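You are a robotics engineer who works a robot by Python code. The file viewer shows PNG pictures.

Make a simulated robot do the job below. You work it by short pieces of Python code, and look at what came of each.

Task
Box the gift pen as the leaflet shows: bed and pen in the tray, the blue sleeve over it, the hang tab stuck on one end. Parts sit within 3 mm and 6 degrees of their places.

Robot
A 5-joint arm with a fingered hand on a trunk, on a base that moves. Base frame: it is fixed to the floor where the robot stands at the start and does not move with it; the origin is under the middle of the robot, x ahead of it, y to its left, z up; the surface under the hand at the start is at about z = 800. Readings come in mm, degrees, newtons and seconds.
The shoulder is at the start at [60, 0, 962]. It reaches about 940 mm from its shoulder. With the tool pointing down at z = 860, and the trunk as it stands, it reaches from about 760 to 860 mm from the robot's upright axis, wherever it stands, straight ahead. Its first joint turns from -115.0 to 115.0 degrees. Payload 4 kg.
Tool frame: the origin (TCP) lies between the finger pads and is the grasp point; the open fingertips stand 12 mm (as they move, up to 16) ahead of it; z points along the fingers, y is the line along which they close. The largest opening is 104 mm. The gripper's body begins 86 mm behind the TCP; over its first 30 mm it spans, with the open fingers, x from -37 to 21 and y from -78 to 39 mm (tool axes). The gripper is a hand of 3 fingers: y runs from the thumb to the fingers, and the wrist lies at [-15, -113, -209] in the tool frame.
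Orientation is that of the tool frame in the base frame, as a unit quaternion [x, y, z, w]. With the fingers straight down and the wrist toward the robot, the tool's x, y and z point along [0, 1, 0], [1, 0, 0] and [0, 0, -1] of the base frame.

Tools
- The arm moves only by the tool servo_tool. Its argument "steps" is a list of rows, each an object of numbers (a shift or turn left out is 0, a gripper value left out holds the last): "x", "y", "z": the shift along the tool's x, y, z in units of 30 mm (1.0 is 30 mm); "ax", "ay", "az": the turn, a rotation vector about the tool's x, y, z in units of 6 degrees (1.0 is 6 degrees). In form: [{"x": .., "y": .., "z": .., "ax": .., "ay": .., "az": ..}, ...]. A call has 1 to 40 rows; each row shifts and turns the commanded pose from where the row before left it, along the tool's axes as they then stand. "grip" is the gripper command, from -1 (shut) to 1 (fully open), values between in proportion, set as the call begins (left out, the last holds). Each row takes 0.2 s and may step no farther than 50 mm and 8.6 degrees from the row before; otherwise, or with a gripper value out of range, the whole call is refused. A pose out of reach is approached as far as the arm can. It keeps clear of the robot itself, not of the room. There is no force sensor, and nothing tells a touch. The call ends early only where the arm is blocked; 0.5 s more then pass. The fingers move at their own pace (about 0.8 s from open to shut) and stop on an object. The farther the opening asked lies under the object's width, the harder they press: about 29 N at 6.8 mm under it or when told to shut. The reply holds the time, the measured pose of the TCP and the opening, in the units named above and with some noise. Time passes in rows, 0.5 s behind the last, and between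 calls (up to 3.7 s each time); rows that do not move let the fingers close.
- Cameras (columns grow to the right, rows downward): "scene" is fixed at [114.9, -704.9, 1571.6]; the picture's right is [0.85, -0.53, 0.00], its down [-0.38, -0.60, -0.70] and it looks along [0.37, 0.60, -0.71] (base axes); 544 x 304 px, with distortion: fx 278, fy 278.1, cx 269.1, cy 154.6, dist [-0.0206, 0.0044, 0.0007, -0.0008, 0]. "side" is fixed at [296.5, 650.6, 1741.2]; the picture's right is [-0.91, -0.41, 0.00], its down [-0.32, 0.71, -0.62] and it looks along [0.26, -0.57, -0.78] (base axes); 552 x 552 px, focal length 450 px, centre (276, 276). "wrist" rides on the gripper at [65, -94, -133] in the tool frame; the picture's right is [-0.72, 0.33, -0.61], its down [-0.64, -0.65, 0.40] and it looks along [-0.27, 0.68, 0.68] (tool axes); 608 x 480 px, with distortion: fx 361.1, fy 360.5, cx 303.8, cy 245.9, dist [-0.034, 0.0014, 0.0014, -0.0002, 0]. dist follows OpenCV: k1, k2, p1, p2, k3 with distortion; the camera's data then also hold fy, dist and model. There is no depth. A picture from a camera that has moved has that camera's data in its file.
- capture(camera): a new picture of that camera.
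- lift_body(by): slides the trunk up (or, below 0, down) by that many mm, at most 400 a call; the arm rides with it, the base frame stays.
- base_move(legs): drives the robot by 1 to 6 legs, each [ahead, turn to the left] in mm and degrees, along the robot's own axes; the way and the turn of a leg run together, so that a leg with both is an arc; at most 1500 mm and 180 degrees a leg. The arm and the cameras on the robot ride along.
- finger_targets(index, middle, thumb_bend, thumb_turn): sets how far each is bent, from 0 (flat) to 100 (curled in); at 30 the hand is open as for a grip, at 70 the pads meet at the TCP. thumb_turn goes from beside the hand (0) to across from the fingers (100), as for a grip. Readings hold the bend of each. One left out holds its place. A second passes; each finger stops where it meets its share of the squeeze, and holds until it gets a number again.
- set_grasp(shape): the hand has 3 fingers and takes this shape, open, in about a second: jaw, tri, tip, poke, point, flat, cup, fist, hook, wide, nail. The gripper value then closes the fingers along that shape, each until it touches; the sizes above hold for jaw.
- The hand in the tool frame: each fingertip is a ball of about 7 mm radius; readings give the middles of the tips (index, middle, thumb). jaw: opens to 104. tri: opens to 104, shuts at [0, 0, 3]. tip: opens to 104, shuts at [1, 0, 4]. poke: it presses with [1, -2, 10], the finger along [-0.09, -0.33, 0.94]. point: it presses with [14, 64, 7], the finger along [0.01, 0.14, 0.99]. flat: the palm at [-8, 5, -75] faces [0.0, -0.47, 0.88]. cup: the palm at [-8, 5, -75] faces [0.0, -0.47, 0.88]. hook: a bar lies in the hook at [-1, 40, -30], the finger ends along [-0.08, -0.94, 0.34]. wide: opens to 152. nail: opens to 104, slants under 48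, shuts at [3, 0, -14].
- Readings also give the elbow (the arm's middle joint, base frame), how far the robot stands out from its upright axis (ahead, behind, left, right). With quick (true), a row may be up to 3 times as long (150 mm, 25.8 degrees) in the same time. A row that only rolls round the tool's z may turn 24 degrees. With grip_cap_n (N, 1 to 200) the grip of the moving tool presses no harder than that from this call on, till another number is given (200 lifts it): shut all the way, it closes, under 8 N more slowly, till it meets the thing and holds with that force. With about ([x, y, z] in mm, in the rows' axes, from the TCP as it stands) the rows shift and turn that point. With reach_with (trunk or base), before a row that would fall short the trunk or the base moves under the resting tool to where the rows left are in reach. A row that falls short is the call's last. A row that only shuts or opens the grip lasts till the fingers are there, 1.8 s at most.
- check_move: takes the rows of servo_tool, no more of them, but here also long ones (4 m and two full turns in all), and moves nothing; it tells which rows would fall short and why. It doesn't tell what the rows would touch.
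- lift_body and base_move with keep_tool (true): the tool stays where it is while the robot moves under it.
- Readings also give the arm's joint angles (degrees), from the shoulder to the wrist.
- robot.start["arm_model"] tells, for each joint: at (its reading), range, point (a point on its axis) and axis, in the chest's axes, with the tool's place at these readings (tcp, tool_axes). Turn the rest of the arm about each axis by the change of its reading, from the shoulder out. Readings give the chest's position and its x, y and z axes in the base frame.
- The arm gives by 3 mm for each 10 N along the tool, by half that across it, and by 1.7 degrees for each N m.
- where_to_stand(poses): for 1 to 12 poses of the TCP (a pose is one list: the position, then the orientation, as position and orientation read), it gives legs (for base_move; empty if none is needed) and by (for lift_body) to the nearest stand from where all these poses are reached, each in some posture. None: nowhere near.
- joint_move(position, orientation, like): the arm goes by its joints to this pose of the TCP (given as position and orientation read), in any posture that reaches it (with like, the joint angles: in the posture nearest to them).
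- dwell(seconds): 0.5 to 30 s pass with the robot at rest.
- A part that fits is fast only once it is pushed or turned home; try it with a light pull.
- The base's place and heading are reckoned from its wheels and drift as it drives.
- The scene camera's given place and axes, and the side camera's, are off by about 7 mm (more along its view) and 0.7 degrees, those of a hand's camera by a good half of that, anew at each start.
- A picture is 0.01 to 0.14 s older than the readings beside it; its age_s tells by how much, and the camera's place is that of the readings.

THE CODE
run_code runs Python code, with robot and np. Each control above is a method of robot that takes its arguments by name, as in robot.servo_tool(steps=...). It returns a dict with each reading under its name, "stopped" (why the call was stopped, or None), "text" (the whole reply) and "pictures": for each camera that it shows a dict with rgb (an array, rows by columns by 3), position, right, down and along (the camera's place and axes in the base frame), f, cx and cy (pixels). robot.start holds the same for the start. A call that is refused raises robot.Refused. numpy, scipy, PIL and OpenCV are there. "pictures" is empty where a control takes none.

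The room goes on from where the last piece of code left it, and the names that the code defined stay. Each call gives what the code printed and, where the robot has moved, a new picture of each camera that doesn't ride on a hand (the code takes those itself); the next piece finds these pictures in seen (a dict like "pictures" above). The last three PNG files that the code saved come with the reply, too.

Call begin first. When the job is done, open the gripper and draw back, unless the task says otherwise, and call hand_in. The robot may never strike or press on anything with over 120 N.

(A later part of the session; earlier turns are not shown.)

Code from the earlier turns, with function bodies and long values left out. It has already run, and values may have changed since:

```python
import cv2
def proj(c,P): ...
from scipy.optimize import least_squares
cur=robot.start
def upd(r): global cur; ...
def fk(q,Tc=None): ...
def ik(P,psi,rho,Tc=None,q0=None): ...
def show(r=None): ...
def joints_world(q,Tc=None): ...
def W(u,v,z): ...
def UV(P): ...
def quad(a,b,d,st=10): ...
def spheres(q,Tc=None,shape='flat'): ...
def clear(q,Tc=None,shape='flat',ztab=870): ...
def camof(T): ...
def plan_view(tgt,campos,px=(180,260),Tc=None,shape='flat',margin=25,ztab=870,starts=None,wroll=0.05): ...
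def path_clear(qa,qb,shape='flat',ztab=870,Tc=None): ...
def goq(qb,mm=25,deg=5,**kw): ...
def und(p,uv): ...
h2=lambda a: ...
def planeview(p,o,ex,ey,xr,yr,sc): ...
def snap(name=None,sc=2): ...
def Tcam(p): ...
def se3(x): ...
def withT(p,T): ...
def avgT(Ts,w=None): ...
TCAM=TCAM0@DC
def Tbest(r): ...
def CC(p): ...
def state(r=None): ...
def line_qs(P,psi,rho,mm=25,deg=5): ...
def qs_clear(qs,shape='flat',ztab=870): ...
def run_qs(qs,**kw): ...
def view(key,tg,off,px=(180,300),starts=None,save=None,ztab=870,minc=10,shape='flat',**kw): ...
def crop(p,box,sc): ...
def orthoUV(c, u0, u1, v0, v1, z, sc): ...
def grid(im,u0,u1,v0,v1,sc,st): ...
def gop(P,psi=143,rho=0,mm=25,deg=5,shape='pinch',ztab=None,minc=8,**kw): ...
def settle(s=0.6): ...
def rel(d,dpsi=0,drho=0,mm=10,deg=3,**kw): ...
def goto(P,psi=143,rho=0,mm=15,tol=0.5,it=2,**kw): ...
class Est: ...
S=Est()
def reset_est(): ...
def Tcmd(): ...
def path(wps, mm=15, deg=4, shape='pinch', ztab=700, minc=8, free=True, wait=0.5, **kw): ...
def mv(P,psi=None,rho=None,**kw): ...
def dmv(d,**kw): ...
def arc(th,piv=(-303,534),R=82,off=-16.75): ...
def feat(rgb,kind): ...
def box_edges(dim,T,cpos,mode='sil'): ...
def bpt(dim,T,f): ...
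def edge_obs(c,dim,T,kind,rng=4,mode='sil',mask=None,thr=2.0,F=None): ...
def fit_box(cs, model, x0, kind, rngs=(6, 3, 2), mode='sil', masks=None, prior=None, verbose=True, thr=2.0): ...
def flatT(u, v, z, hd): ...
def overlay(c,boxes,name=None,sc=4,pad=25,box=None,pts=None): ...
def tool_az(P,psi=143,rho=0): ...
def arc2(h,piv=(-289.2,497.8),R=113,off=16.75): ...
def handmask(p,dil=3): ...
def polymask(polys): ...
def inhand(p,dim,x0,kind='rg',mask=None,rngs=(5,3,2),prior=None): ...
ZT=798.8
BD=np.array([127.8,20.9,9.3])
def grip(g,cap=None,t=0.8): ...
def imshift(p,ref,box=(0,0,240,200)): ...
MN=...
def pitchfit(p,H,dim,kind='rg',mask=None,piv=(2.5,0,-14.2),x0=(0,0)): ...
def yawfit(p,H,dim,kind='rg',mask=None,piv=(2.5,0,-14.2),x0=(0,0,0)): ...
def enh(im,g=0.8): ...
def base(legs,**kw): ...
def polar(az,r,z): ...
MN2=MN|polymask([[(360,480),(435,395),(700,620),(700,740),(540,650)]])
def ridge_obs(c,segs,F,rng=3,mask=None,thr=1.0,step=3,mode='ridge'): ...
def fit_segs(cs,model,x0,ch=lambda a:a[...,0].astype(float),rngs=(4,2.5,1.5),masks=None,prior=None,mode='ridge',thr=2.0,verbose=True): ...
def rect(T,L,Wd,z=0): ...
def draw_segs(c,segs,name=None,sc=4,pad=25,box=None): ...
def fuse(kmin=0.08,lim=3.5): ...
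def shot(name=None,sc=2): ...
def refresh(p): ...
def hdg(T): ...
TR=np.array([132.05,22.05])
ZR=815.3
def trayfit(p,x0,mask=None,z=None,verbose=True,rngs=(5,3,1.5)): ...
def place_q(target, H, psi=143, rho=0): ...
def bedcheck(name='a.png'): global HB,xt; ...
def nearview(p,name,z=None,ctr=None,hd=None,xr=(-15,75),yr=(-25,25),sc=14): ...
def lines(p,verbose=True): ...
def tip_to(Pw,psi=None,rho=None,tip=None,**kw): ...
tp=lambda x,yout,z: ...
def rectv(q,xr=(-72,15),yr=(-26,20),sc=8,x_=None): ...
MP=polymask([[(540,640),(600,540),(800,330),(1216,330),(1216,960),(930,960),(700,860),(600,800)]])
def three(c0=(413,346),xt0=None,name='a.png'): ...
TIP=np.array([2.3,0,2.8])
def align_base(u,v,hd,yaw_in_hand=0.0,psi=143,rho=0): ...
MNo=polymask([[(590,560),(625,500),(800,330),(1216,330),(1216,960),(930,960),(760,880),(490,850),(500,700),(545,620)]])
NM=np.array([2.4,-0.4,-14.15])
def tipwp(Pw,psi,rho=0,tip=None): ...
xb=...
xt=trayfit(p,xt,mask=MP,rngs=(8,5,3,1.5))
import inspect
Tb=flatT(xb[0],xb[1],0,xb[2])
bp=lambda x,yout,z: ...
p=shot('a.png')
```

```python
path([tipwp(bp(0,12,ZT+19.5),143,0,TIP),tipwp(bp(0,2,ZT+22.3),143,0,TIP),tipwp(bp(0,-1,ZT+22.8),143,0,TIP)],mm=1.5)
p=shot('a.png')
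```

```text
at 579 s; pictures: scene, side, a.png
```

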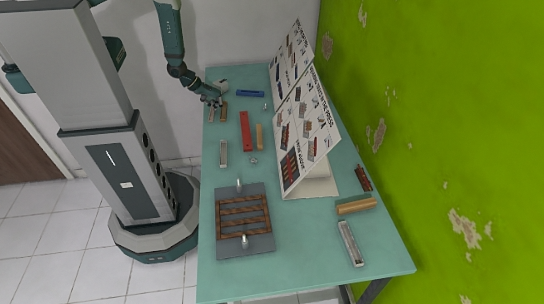

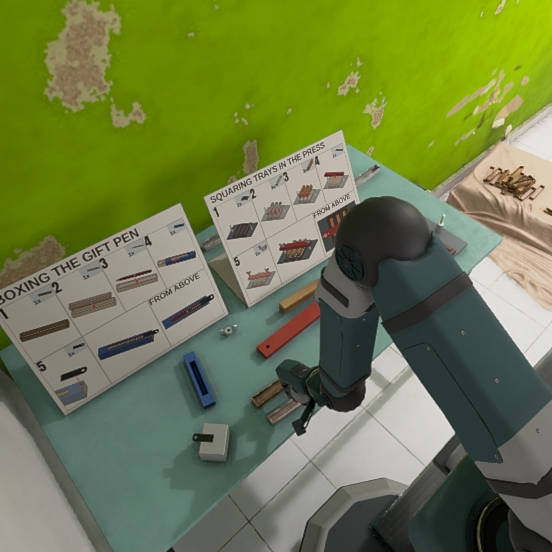

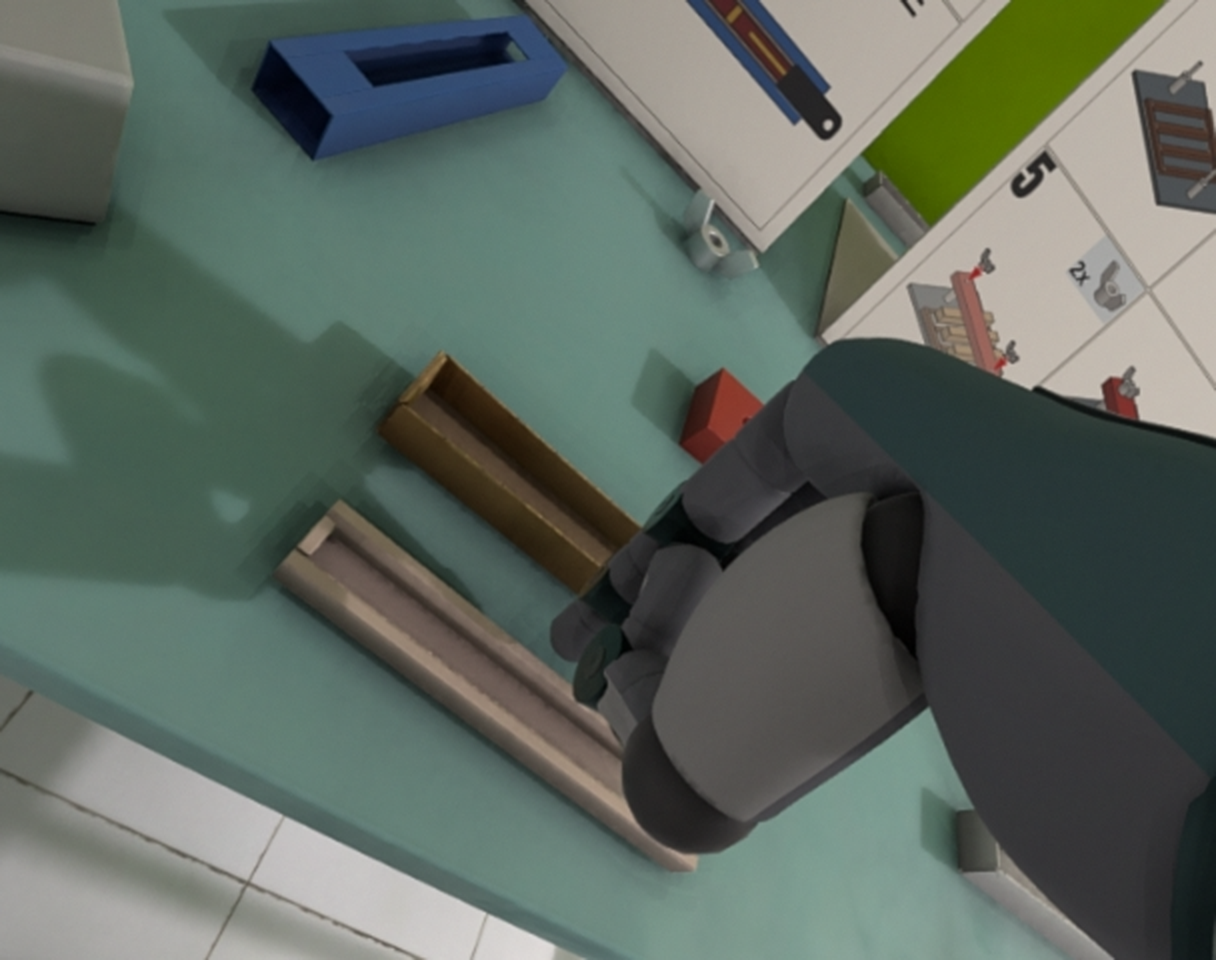

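```python
mv(W(415,300,870),143,0)
qs_=[shot('a.png')]
mv(W(425,330,875),160,0);qs_.append(shot())
BD=np.array(BD)
xb=fit_box(qs_,lambda x,i:(BD,flatT(x[0],x[1],ZT,x[2])),[421,278,6.7],'rg',rngs=(10,6,3,2),masks=[MP,MP])
xt=trayfit(qs_[0],xt,mask=MP);print(trayfit(qs_[1],xt,mask=MP))
overlay(qs_[1],[(BD,flatT(xb[0],xb[1],ZT,xb[2]))],'b.png',sc=3,pad=60)
for rho in(-20,0,20):
    T=fk(ik(W(417,340,830),143,rho,S.Tc)[0],S.Tc);print(rho,UV(T[:3,0]).round(3),UV(T[:3,1]).round(3),hdg(T))
```

```text
fit [421.72 278.17   6.67] n 199 med 0.24
segs [418.46 329.65   5.13] n 62 med 0.18
segs [417.85 329.64   4.65] n 61 med 0.16
[417.85 329.64   4.65]
-20 [ 0.96 -0.2  -0.21] [ 0.2   0.98 -0.03] -11.844639900503262
0 [0.99 0.1  0.  ] [-0.1   0.99 -0.  ] 5.9601273986517365
20 [0.9  0.39 0.21] [-0.39  0.92 -0.03] 23.54160286280098
at 583 s; pictures: scene, side, a.png, b.png
```

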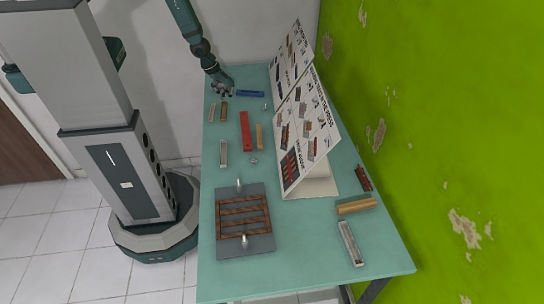

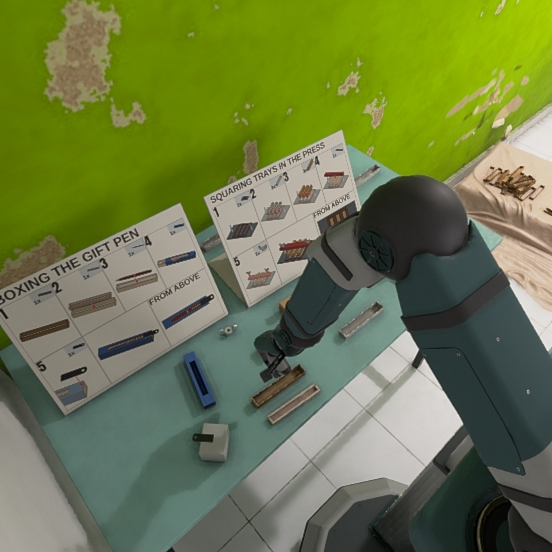

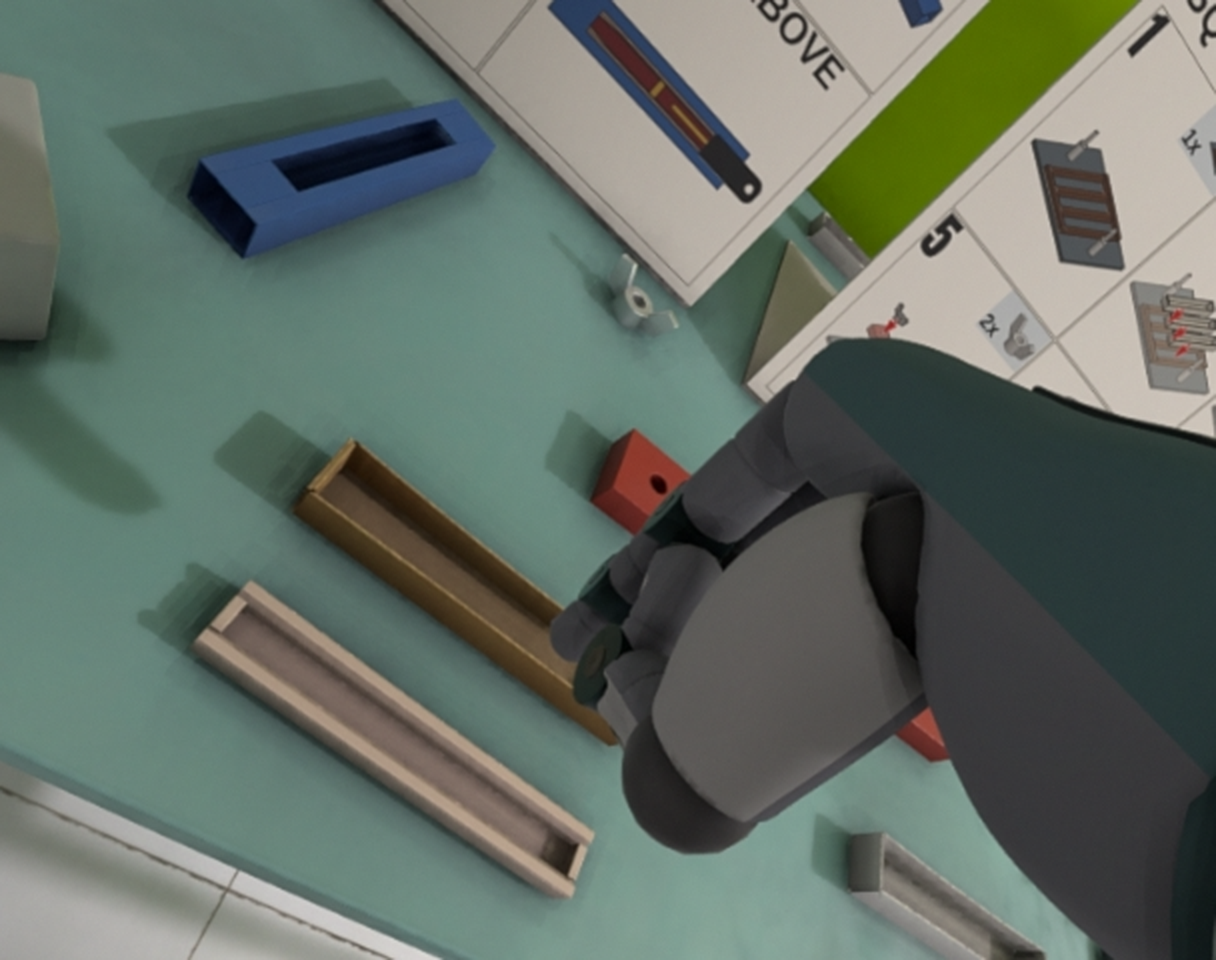

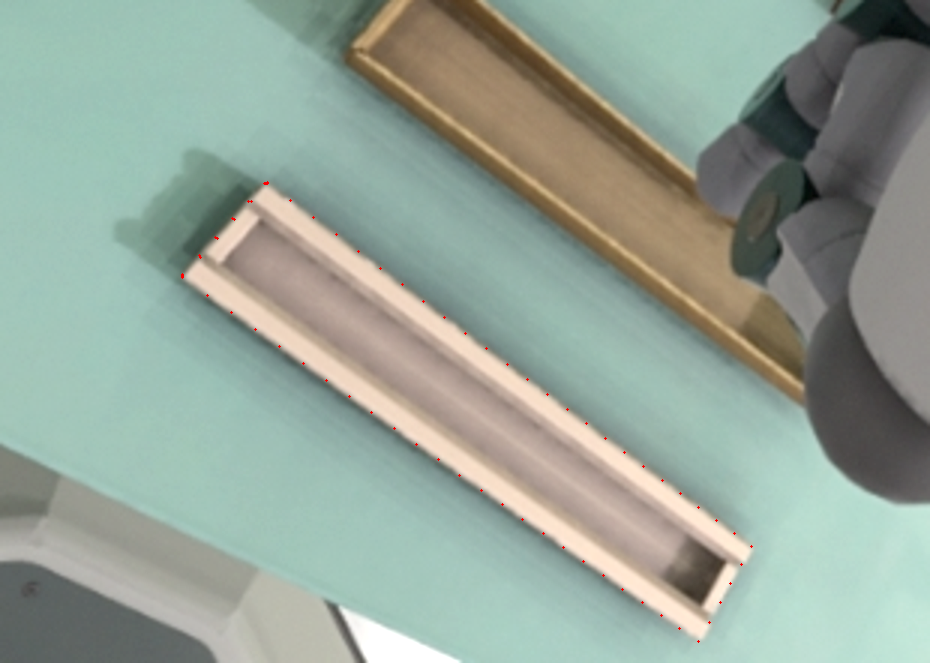

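```python
xt=np.array([418.2,329.6,4.9]);Tt=flatT(xt[0],xt[1],0,xt[2])
print(UV(tp(-48,-24,0)), ik(tp(-48,-24,812),132,0,S.Tc))
tip_to(tp(-48,-23,835),132,0)
tip_to(tp(-48,-23,ZT+11.5),132,0,mm=6)
path([tipwp(tp(-48,-19,ZT+11.5),132,0,TIP),tipwp(tp(-45,12,ZT+11.5),132,0,TIP)],mm=2.5)
path([tipwp(tp(-45,8,ZT+12),132,0,TIP),tipwp(tp(-45,6,840),132,0,TIP)],mm=6)
mv(W(415,320,875),150,0);p=shot('a.png')
```

```text
[372.43 301.59   0.  ] (array([100.91,  64.44, 128.03, -60.47,   0.  ]), np.True_)
at 595 s; pictures: scene, side, a.png
```

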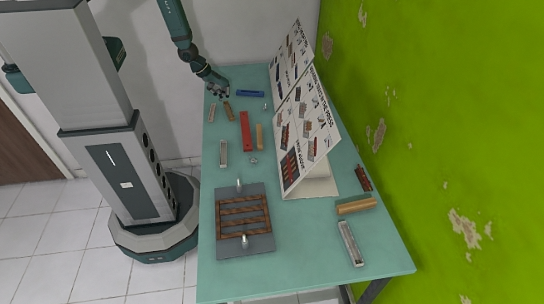

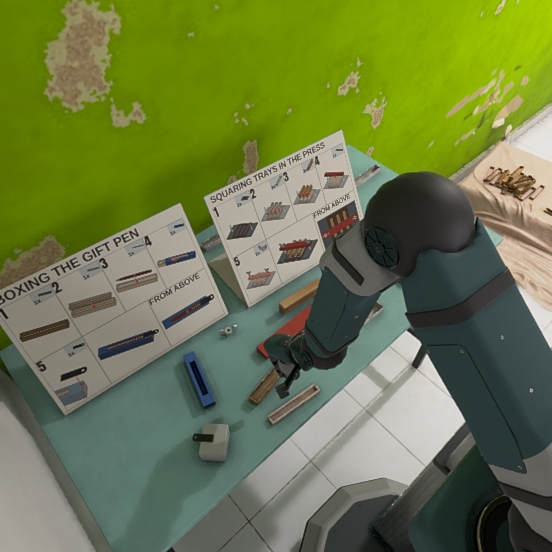

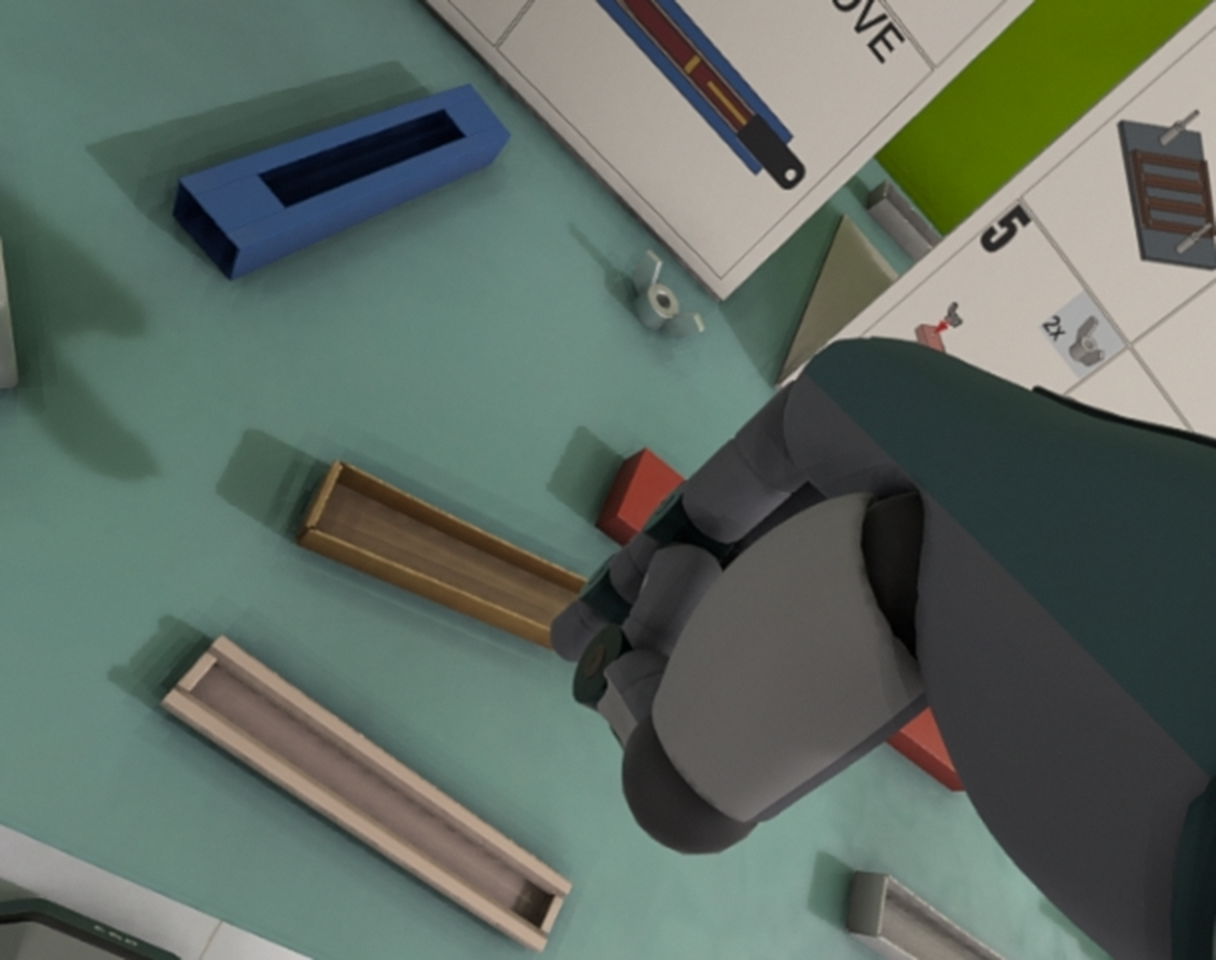

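```python
x1=trayfit(p,[415,347,-11],mask=MP,rngs=(12,6,3,1.5))
mv(W(412,375,885),150,0);p2=shot()
x2=trayfit(p2,x1,mask=MP)
xb2=fit_box([p],lambda x,i:(BD,flatT(x[0],x[1],ZT,x[2])),xb,'rg',masks=[MP])
xt=(x1+x2)/2
overlay(p2,[(np.r_[TR,16.5],flatT(xt[0],xt[1],ZT,xt[2]))],'b.png',sc=3,pad=60)
Tb=flatT(xb[0],xb[1],0,xb[2])
print('tool az at grasp',tool_az(bp(-10,0,800)),xb)
upd(robot.set_grasp(shape='nail'));grip(-0.35,cap=5)
```

```text
segs [417.57 351.45  -9.64] n 61 med 0.17
segs [416.26 351.8   -9.9 ] n 91 med 0.2
fit [421.59 276.5    6.89] n 108 med 0.25
tool az at grasp 7.618154784092957 [421.72 278.17   6.67]
grip -0.35 gap 34.2 [[2.4, 23.3, -13.8], [-9.4, -2.8, -48.0], [1.0, -25.0, -14.6]] [68.0, 93.0, 49.0, 100.0]
at 601 s; pictures: scene, side, b.png
```

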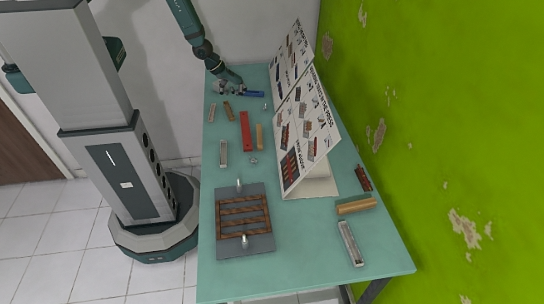

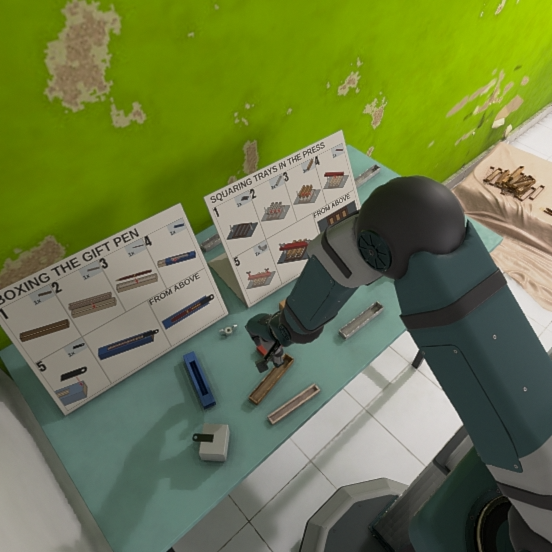

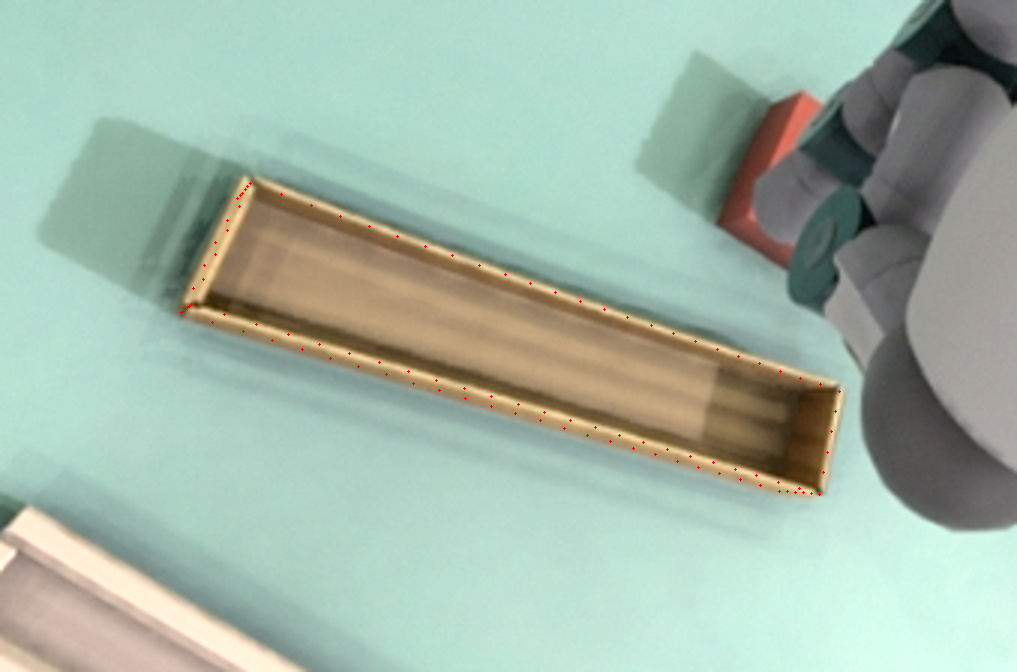

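```python
xb=np.array([421.7,277.4,6.8]);Tb=flatT(xb[0],xb[1],0,xb[2])
NM=np.array(NM)
tip_to(bp(-10,0,850),143,-1,tip=NM)
tip_to(bp(-10,0,815),143,-1,tip=NM,mm=8)
p=shot('a.png');print(hdg(Tcmd()))
x_=fit_box([p],lambda x,i:(BD,flatT(x[0],x[1],ZT,x[2])),xb,'rg',masks=[MNo])
overlay(p,[(BD,flatT(xb[0],xb[1],ZT,xb[2]))],'b.png',sc=3,pad=40)
```

```text
7.1020839105732225
fit [421.33 278.22   6.94] n 57 med 0.25
at 605 s; pictures: scene, side, a.png, b.png
```

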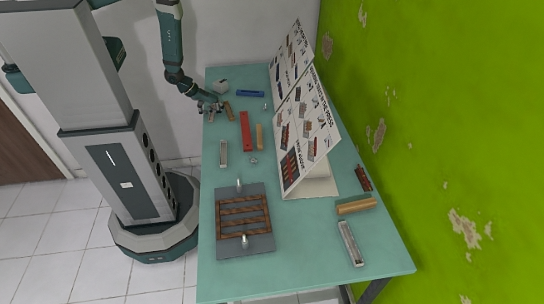

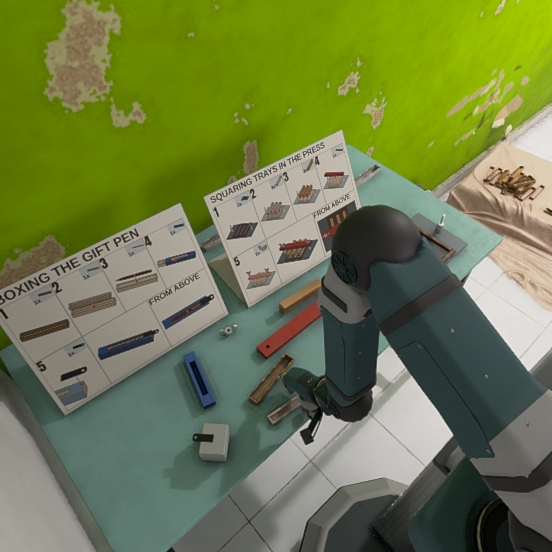

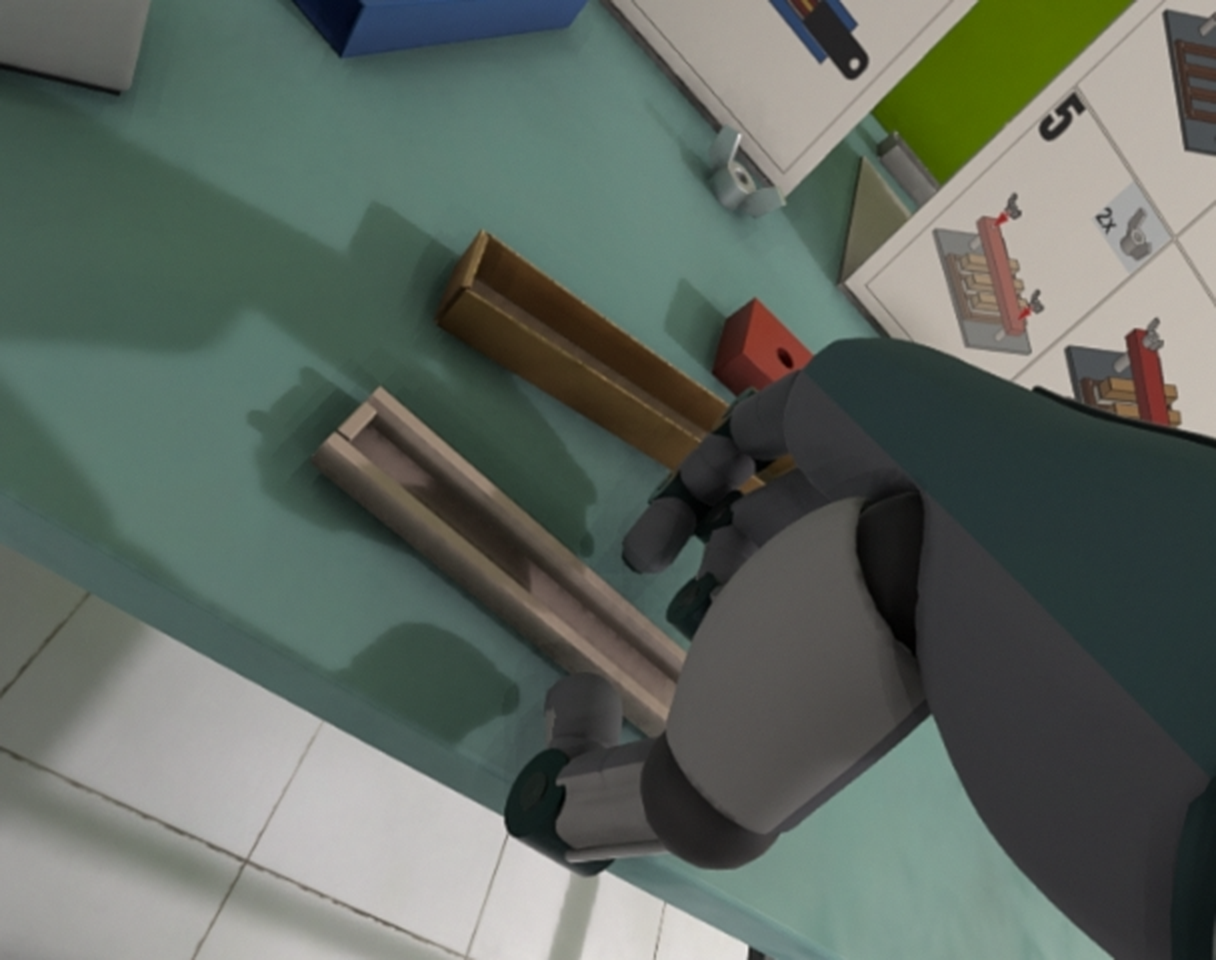

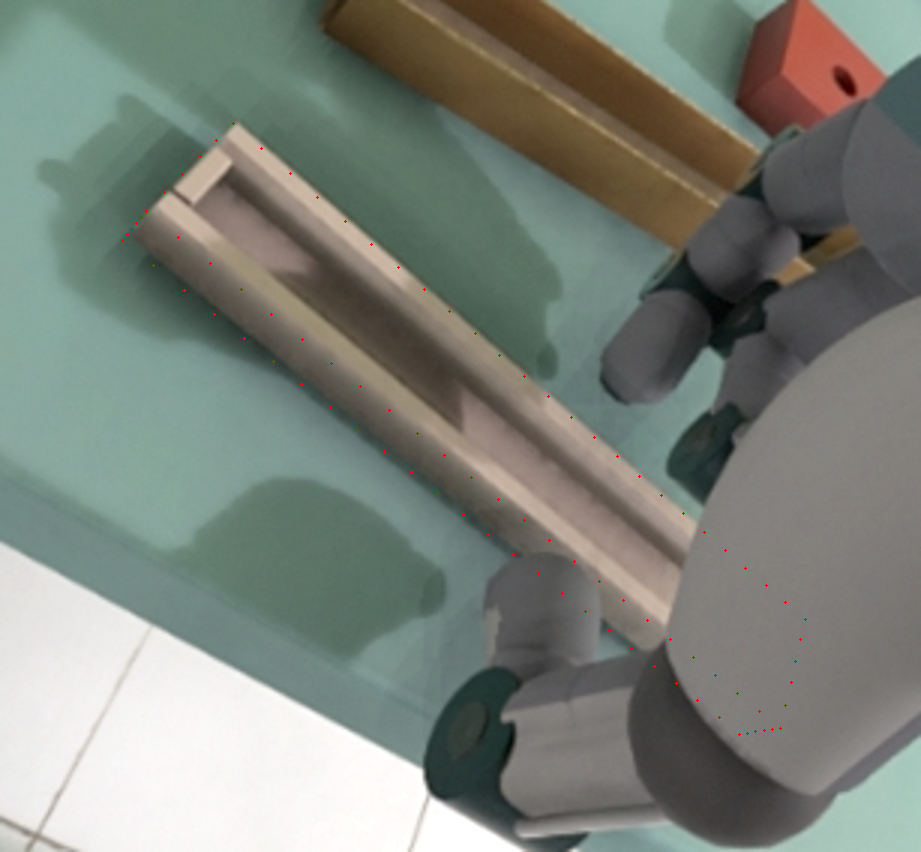

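```python
xb=np.array([421.4,278.2,6.9]);Tb=flatT(xb[0],xb[1],0,xb[2])
P,_,_=tipwp(bp(-10,0,806.45),143,-1,NM);P[2]=792.4
mv(P,143,-1,mm=3,free=False);show()
grip(-1,cap=5,t=1.2)
p0=shot()
HB=np.linalg.inv(Tcmd())@flatT(xb[0],xb[1],ZT,xb[2])
dmv([0,0,8],mm=4);dmv([0,0,40],mm=8)
p=shot('a.png');print(cur['finger_gap'],cur['fingertips'])
print(HB.round(2))
print(yawfit(p0,HB,BD,mask=MN));print(yawfit(p,HB,BD,mask=MN))
```

```text
t 606.6 P [418.1, 262.9, 792.6] q [ 96.6  63.1 127.7 -47.8  -1.1] psi 143.0 gap 34.3 base [41.0, 409.3, 64.8] chest [40.9, 408.2, 1237.5]
grip -1 gap 16.6 [[3.6, 15.0, -14.1], [-8.6, -3.4, -55.9], [2.8, -17.3, -15.8]] [73.0, 99.0, 50.0, 100.0]
16.0 [[2.8, 14.9, -13.2], [-8.6, -3.4, -55.9], [2.2, -17.0, -15.4]]
[[ 1.   -0.   -0.01 12.48]
 [-0.   -1.   -0.   -0.44]
 [-0.01  0.   -1.   -6.53]
 [ 0.    0.    0.    1.  ]]
fit [ 0.19 -0.12  0.75] n 57 med 0.48
(array([ 0.19, -0.12,  0.75]), array([[ 1.  , -0.  , -0.01, 13.23],
       [-0.  , -1.  , -0.  , -0.52],
       [-0.01,  0.  , -1.  , -6.53],
       [ 0.  ,  0.  ,  0.  ,  1.  ]]))
fit [-0.35  0.16  0.66] n 38 med 0.15
(array([-0.35,  0.16,  0.66]), array([[ 1.  , -0.01, -0.01, 13.14],
       [-0.01, -1.  , -0.  , -0.34],
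       [-0.01,  0.  , -1.  , -6.53],
       [ 0.  ,  0.  ,  0.  ,  1.  ]]))
at 612 s; pictures: scene, side, a.png
```

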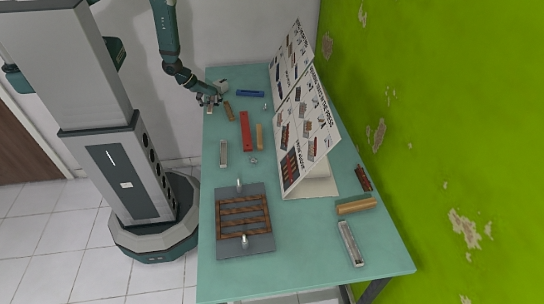

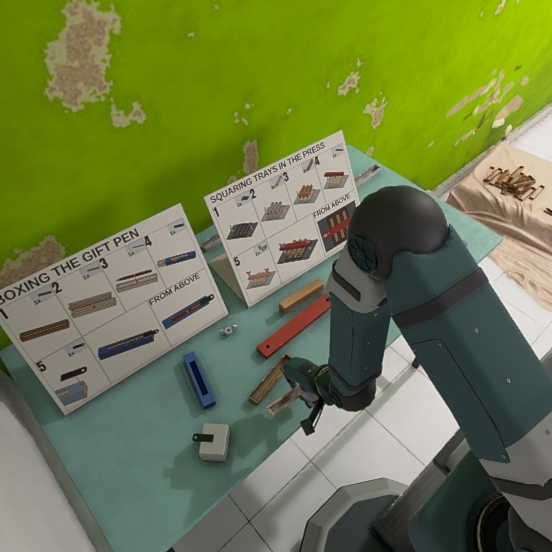

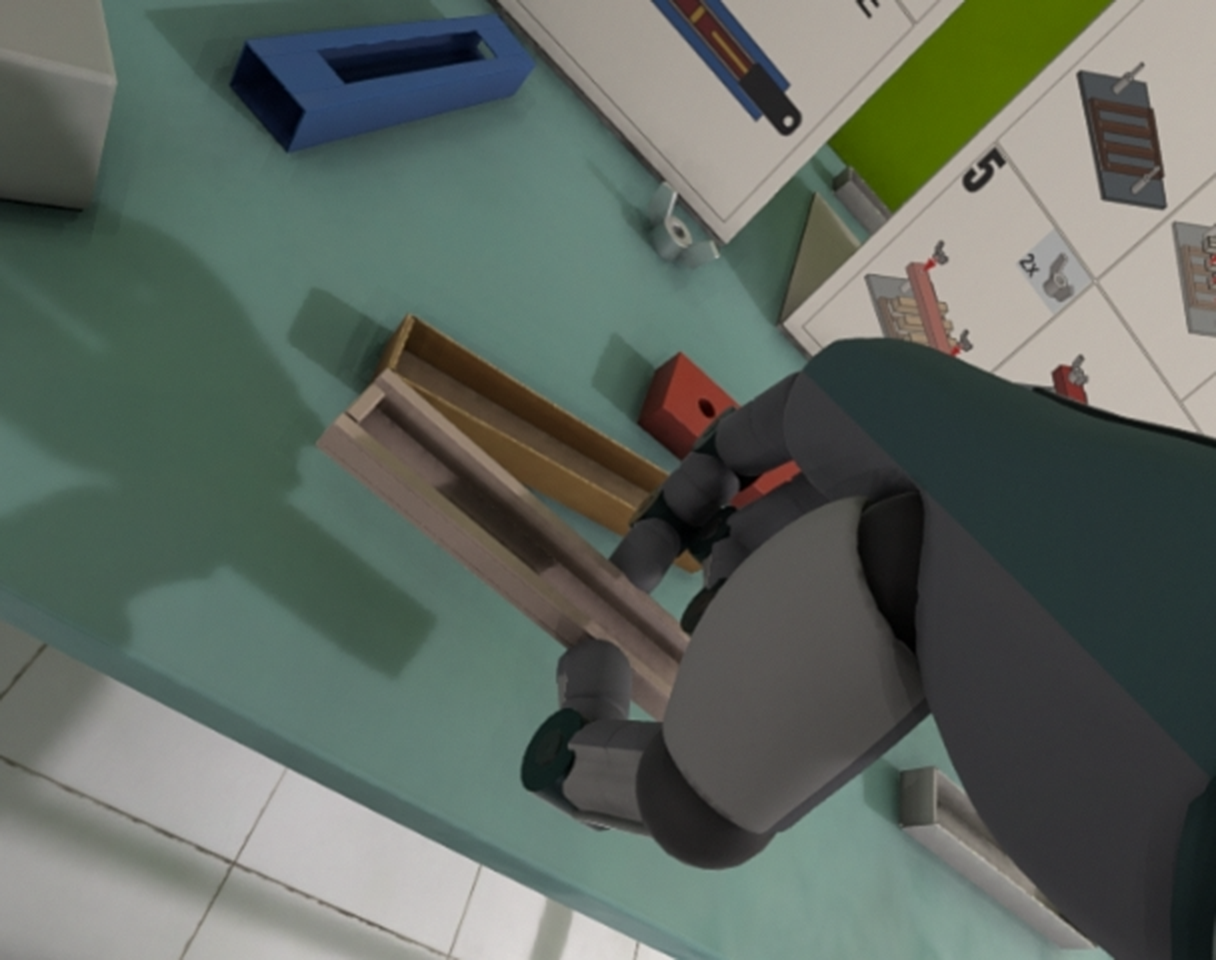

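```python
_,HB=yawfit(p,HB,BD,mask=MN)
def hold_q(H,pl,target,pitch,roll,g=(143,0)):
    target=np.array(target,float)
    def res(x):
        T=fk(x,S.Tc)@H
        return np.r_[(T@np.r_[pl,1])[:3]-target,200*(T[2,0]+np.sin(np.radians(pitch))),200*(T[2,1]-np.sin(np.radians(roll)))]
    q0=ik(target,g[0],g[1],S.Tc,S.q)[0]
    o=least_squares(res,q0);q=o.x;T=fk(q,S.Tc)
    return (T[:3,3],q[1:4].sum(),q[4]),hdg(T@H)
Tt=flatT(xt[0],xt[1],0,xt[2])
CN=np.array([63.5,-9.75,0])
for y,z,pi,ro in((6.5,6,12,12),(10.5,-2,12,12),(10.2,-6,12,4),(9.75,-14,12,0),(9.75,-14,11,0)):
    w,h=hold_q(HB,CN,tp(60,y,ZR+z),pi,ro);print(UV(w[0]),w[1:],h)
w,h=hold_q(HB,CN,tp(60,6.5,ZR+25),11,12);mv(*w,mm=8,deg=3)
w,h=hold_q(HB,CN,tp(60,6.5,ZR+7),11,12);mv(*w,mm=4)
p=shot('a.png');print(yawfit(p,HB,BD,mask=MN)[0])
overlay(p,[(np.r_[TR,16.5],flatT(xt[0],xt[1],ZT,xt[2])),(np.array([127,19.5,9.6]),Tcmd()@HB)],'b.png',sc=5,box=(120,150,350,340))
```

```text
fit [-0.35  0.16  0.66] n 38 med 0.15
[402.36 364.7  833.12] (np.float64(152.295179237045), np.float64(-28.25876760651489)) -20.70755478129963
[403.07 368.8  825.12] (np.float64(152.29517914070908), np.float64(-28.258845924901426)) -20.83295833989204
[401.31 359.36 819.68] (np.float64(144.89411025255353), np.float64(-22.37362417836997)) -13.325312266923783
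[400.88 355.7  811.  ] (np.float64(141.08769056834439), np.float64(-20.32872104166271)) -10.584073346189443
[400.63 353.88 809.66] (np.float64(141.36480622949762), np.float64(-18.793982897231167)) -9.213425672565597
fit [ 1.54 -1.    0.08] n 26 med 0.03
[ 1.54 -1.    0.08]
at 617 s; pictures: scene, side, a.png, b.png
```

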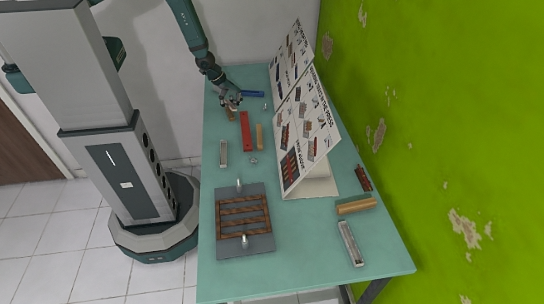

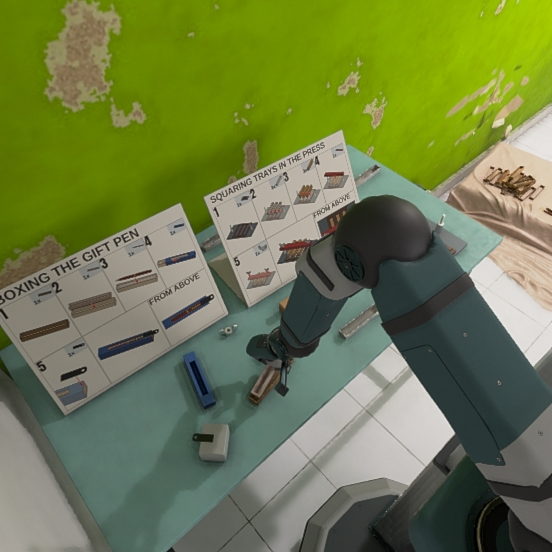

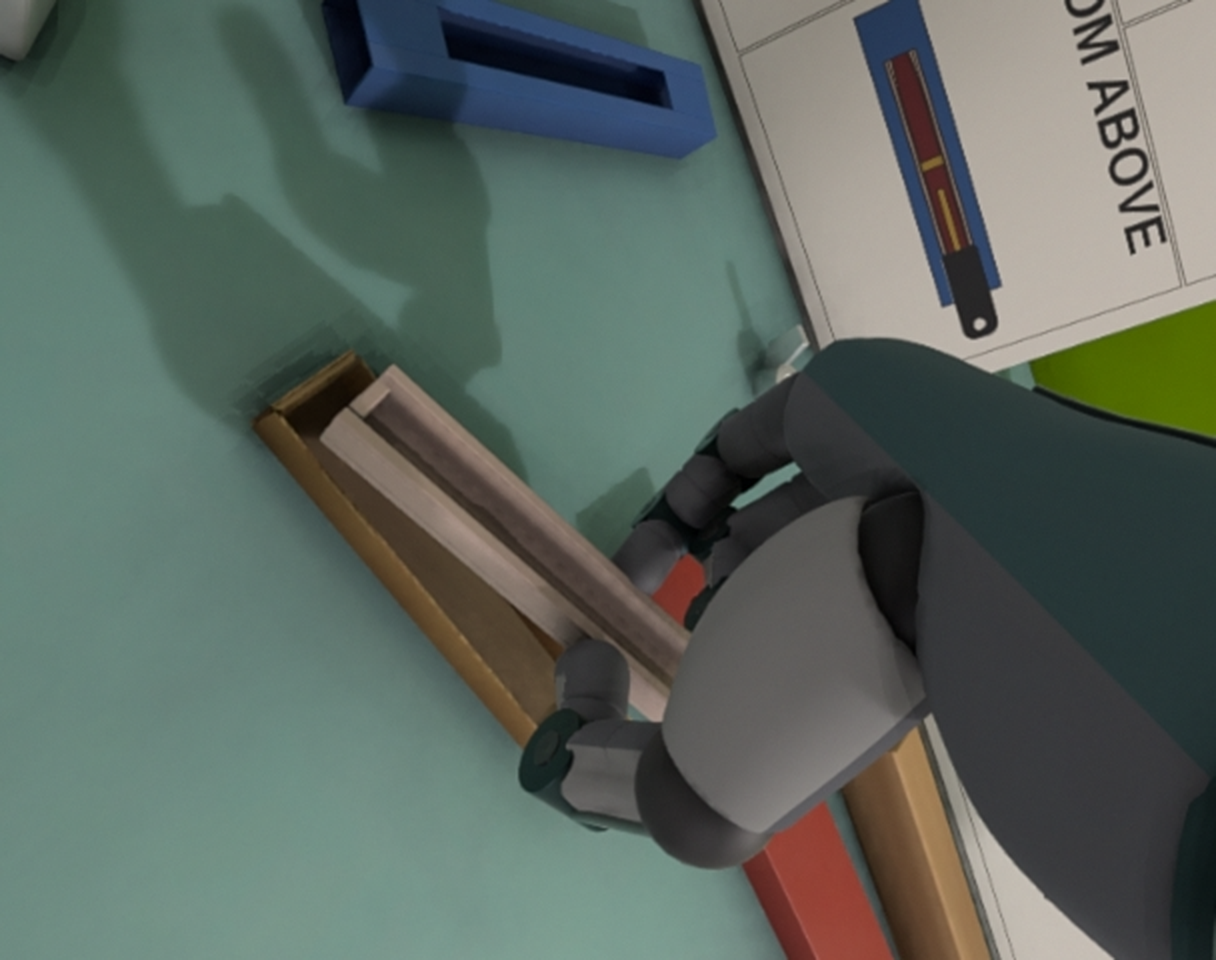

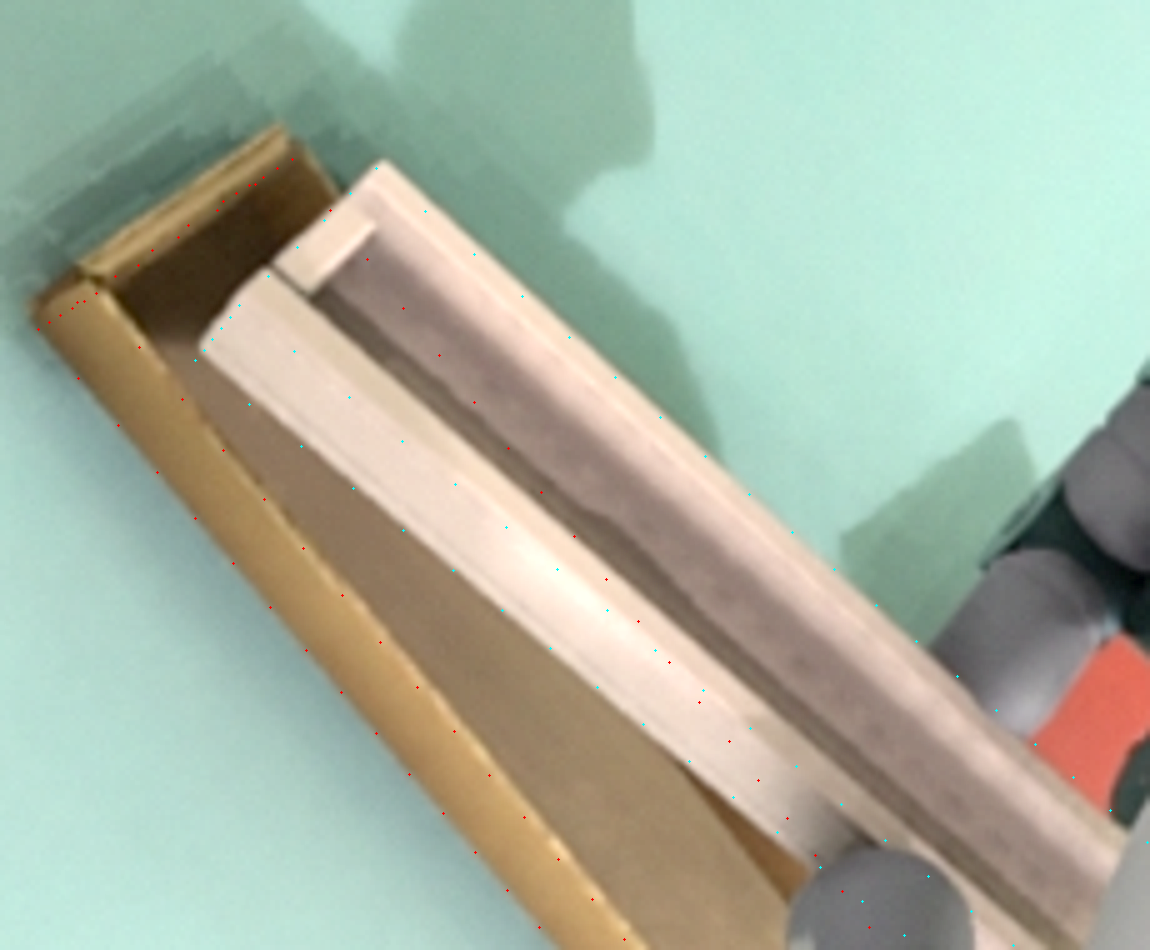

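```python
def pt_q(H,pl,target,psi,rho):
    P,T=place_q(np.array(target,float),H@se3(np.r_[pl,0,0,0]),psi,rho)
    return (P,psi,rho),np.round([hdg(T),-np.degrees(np.arcsin(T[2,0])),np.degrees(np.arcsin(T[2,1]))],2)
for ps in(141.2,147,153): print(pt_q(HB,CN,tp(60,6,ZR+7),ps,-19.5)[1])
w,_=pt_q(HB,CN,tp(58,6,ZR+9),152,-19.5);mv(*w,mm=4,deg=2)
p=shot()
def bedmask(p,H,dim=np.array([129,22,11])):
    c=withT(p,TCAM);pts=proj(c,bpt(dim,H@se3([0,0,-0.7,0,0,0]),[[i,j,k] for i in(0,1) for j in(0,1) for k in(0,1)]))
    m=np.zeros((480,608),np.uint8);cv2.fillConvexPoly(m,cv2.convexHull(pts.round().astype(np.int32)),1);return m>0
print(MN2.dtype,MN2.mean(),MN2[400,500],MN2[20,20])
```

```text
[-9.71 11.47 -0.04]
[-10.75   9.82   5.54]
[-11.65   8.01  11.3 ]
bool 0.3380139802631579 True False
at 618 s; pictures: scene, side
```

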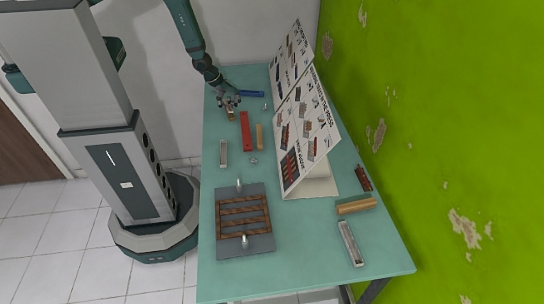

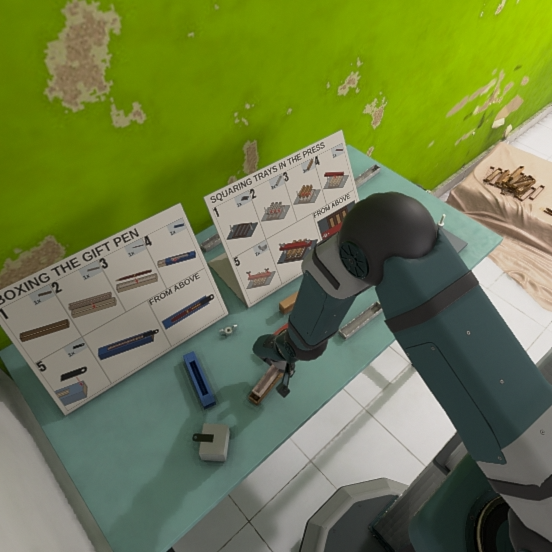

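```python
def seeboth(name=None,x0=None,box=(120,150,350,340)):
    p=shot();x=trayfit(p,xt if x0 is None else x0,mask=MN2|bedmask(p,HB),rngs=(8,5,3,1.5))
    if name: overlay(p,[(np.r_[TR,16.5],flatT(x[0],x[1],ZT,x[2])),(np.array([127,19.5,9.6]),Tcmd()@HB)],name,sc=5,box=box)
    return p,x
w,_=pt_q(HB,CN,tp(58,-32,ZR+12),152,-19.5);mv(*w,mm=5)
pa,xa=seeboth('a.png',box=(120,110,380,330))
w,_=pt_q(HB,CN,tp(58,-32,ZR+12),141.2,-19.5);mv(*w,mm=5,deg=2)
pb,xb_=seeboth('b.png',box=(120,110,380,330))
print(xt)
```

```text
segs [417.96 353.12  -8.65] n 44 med 0.22
segs [418.27 354.    -8.98] n 41 med 0.11
[416.91 351.63  -9.77]
at 623 s; pictures: scene, side, a.png, b.png
```

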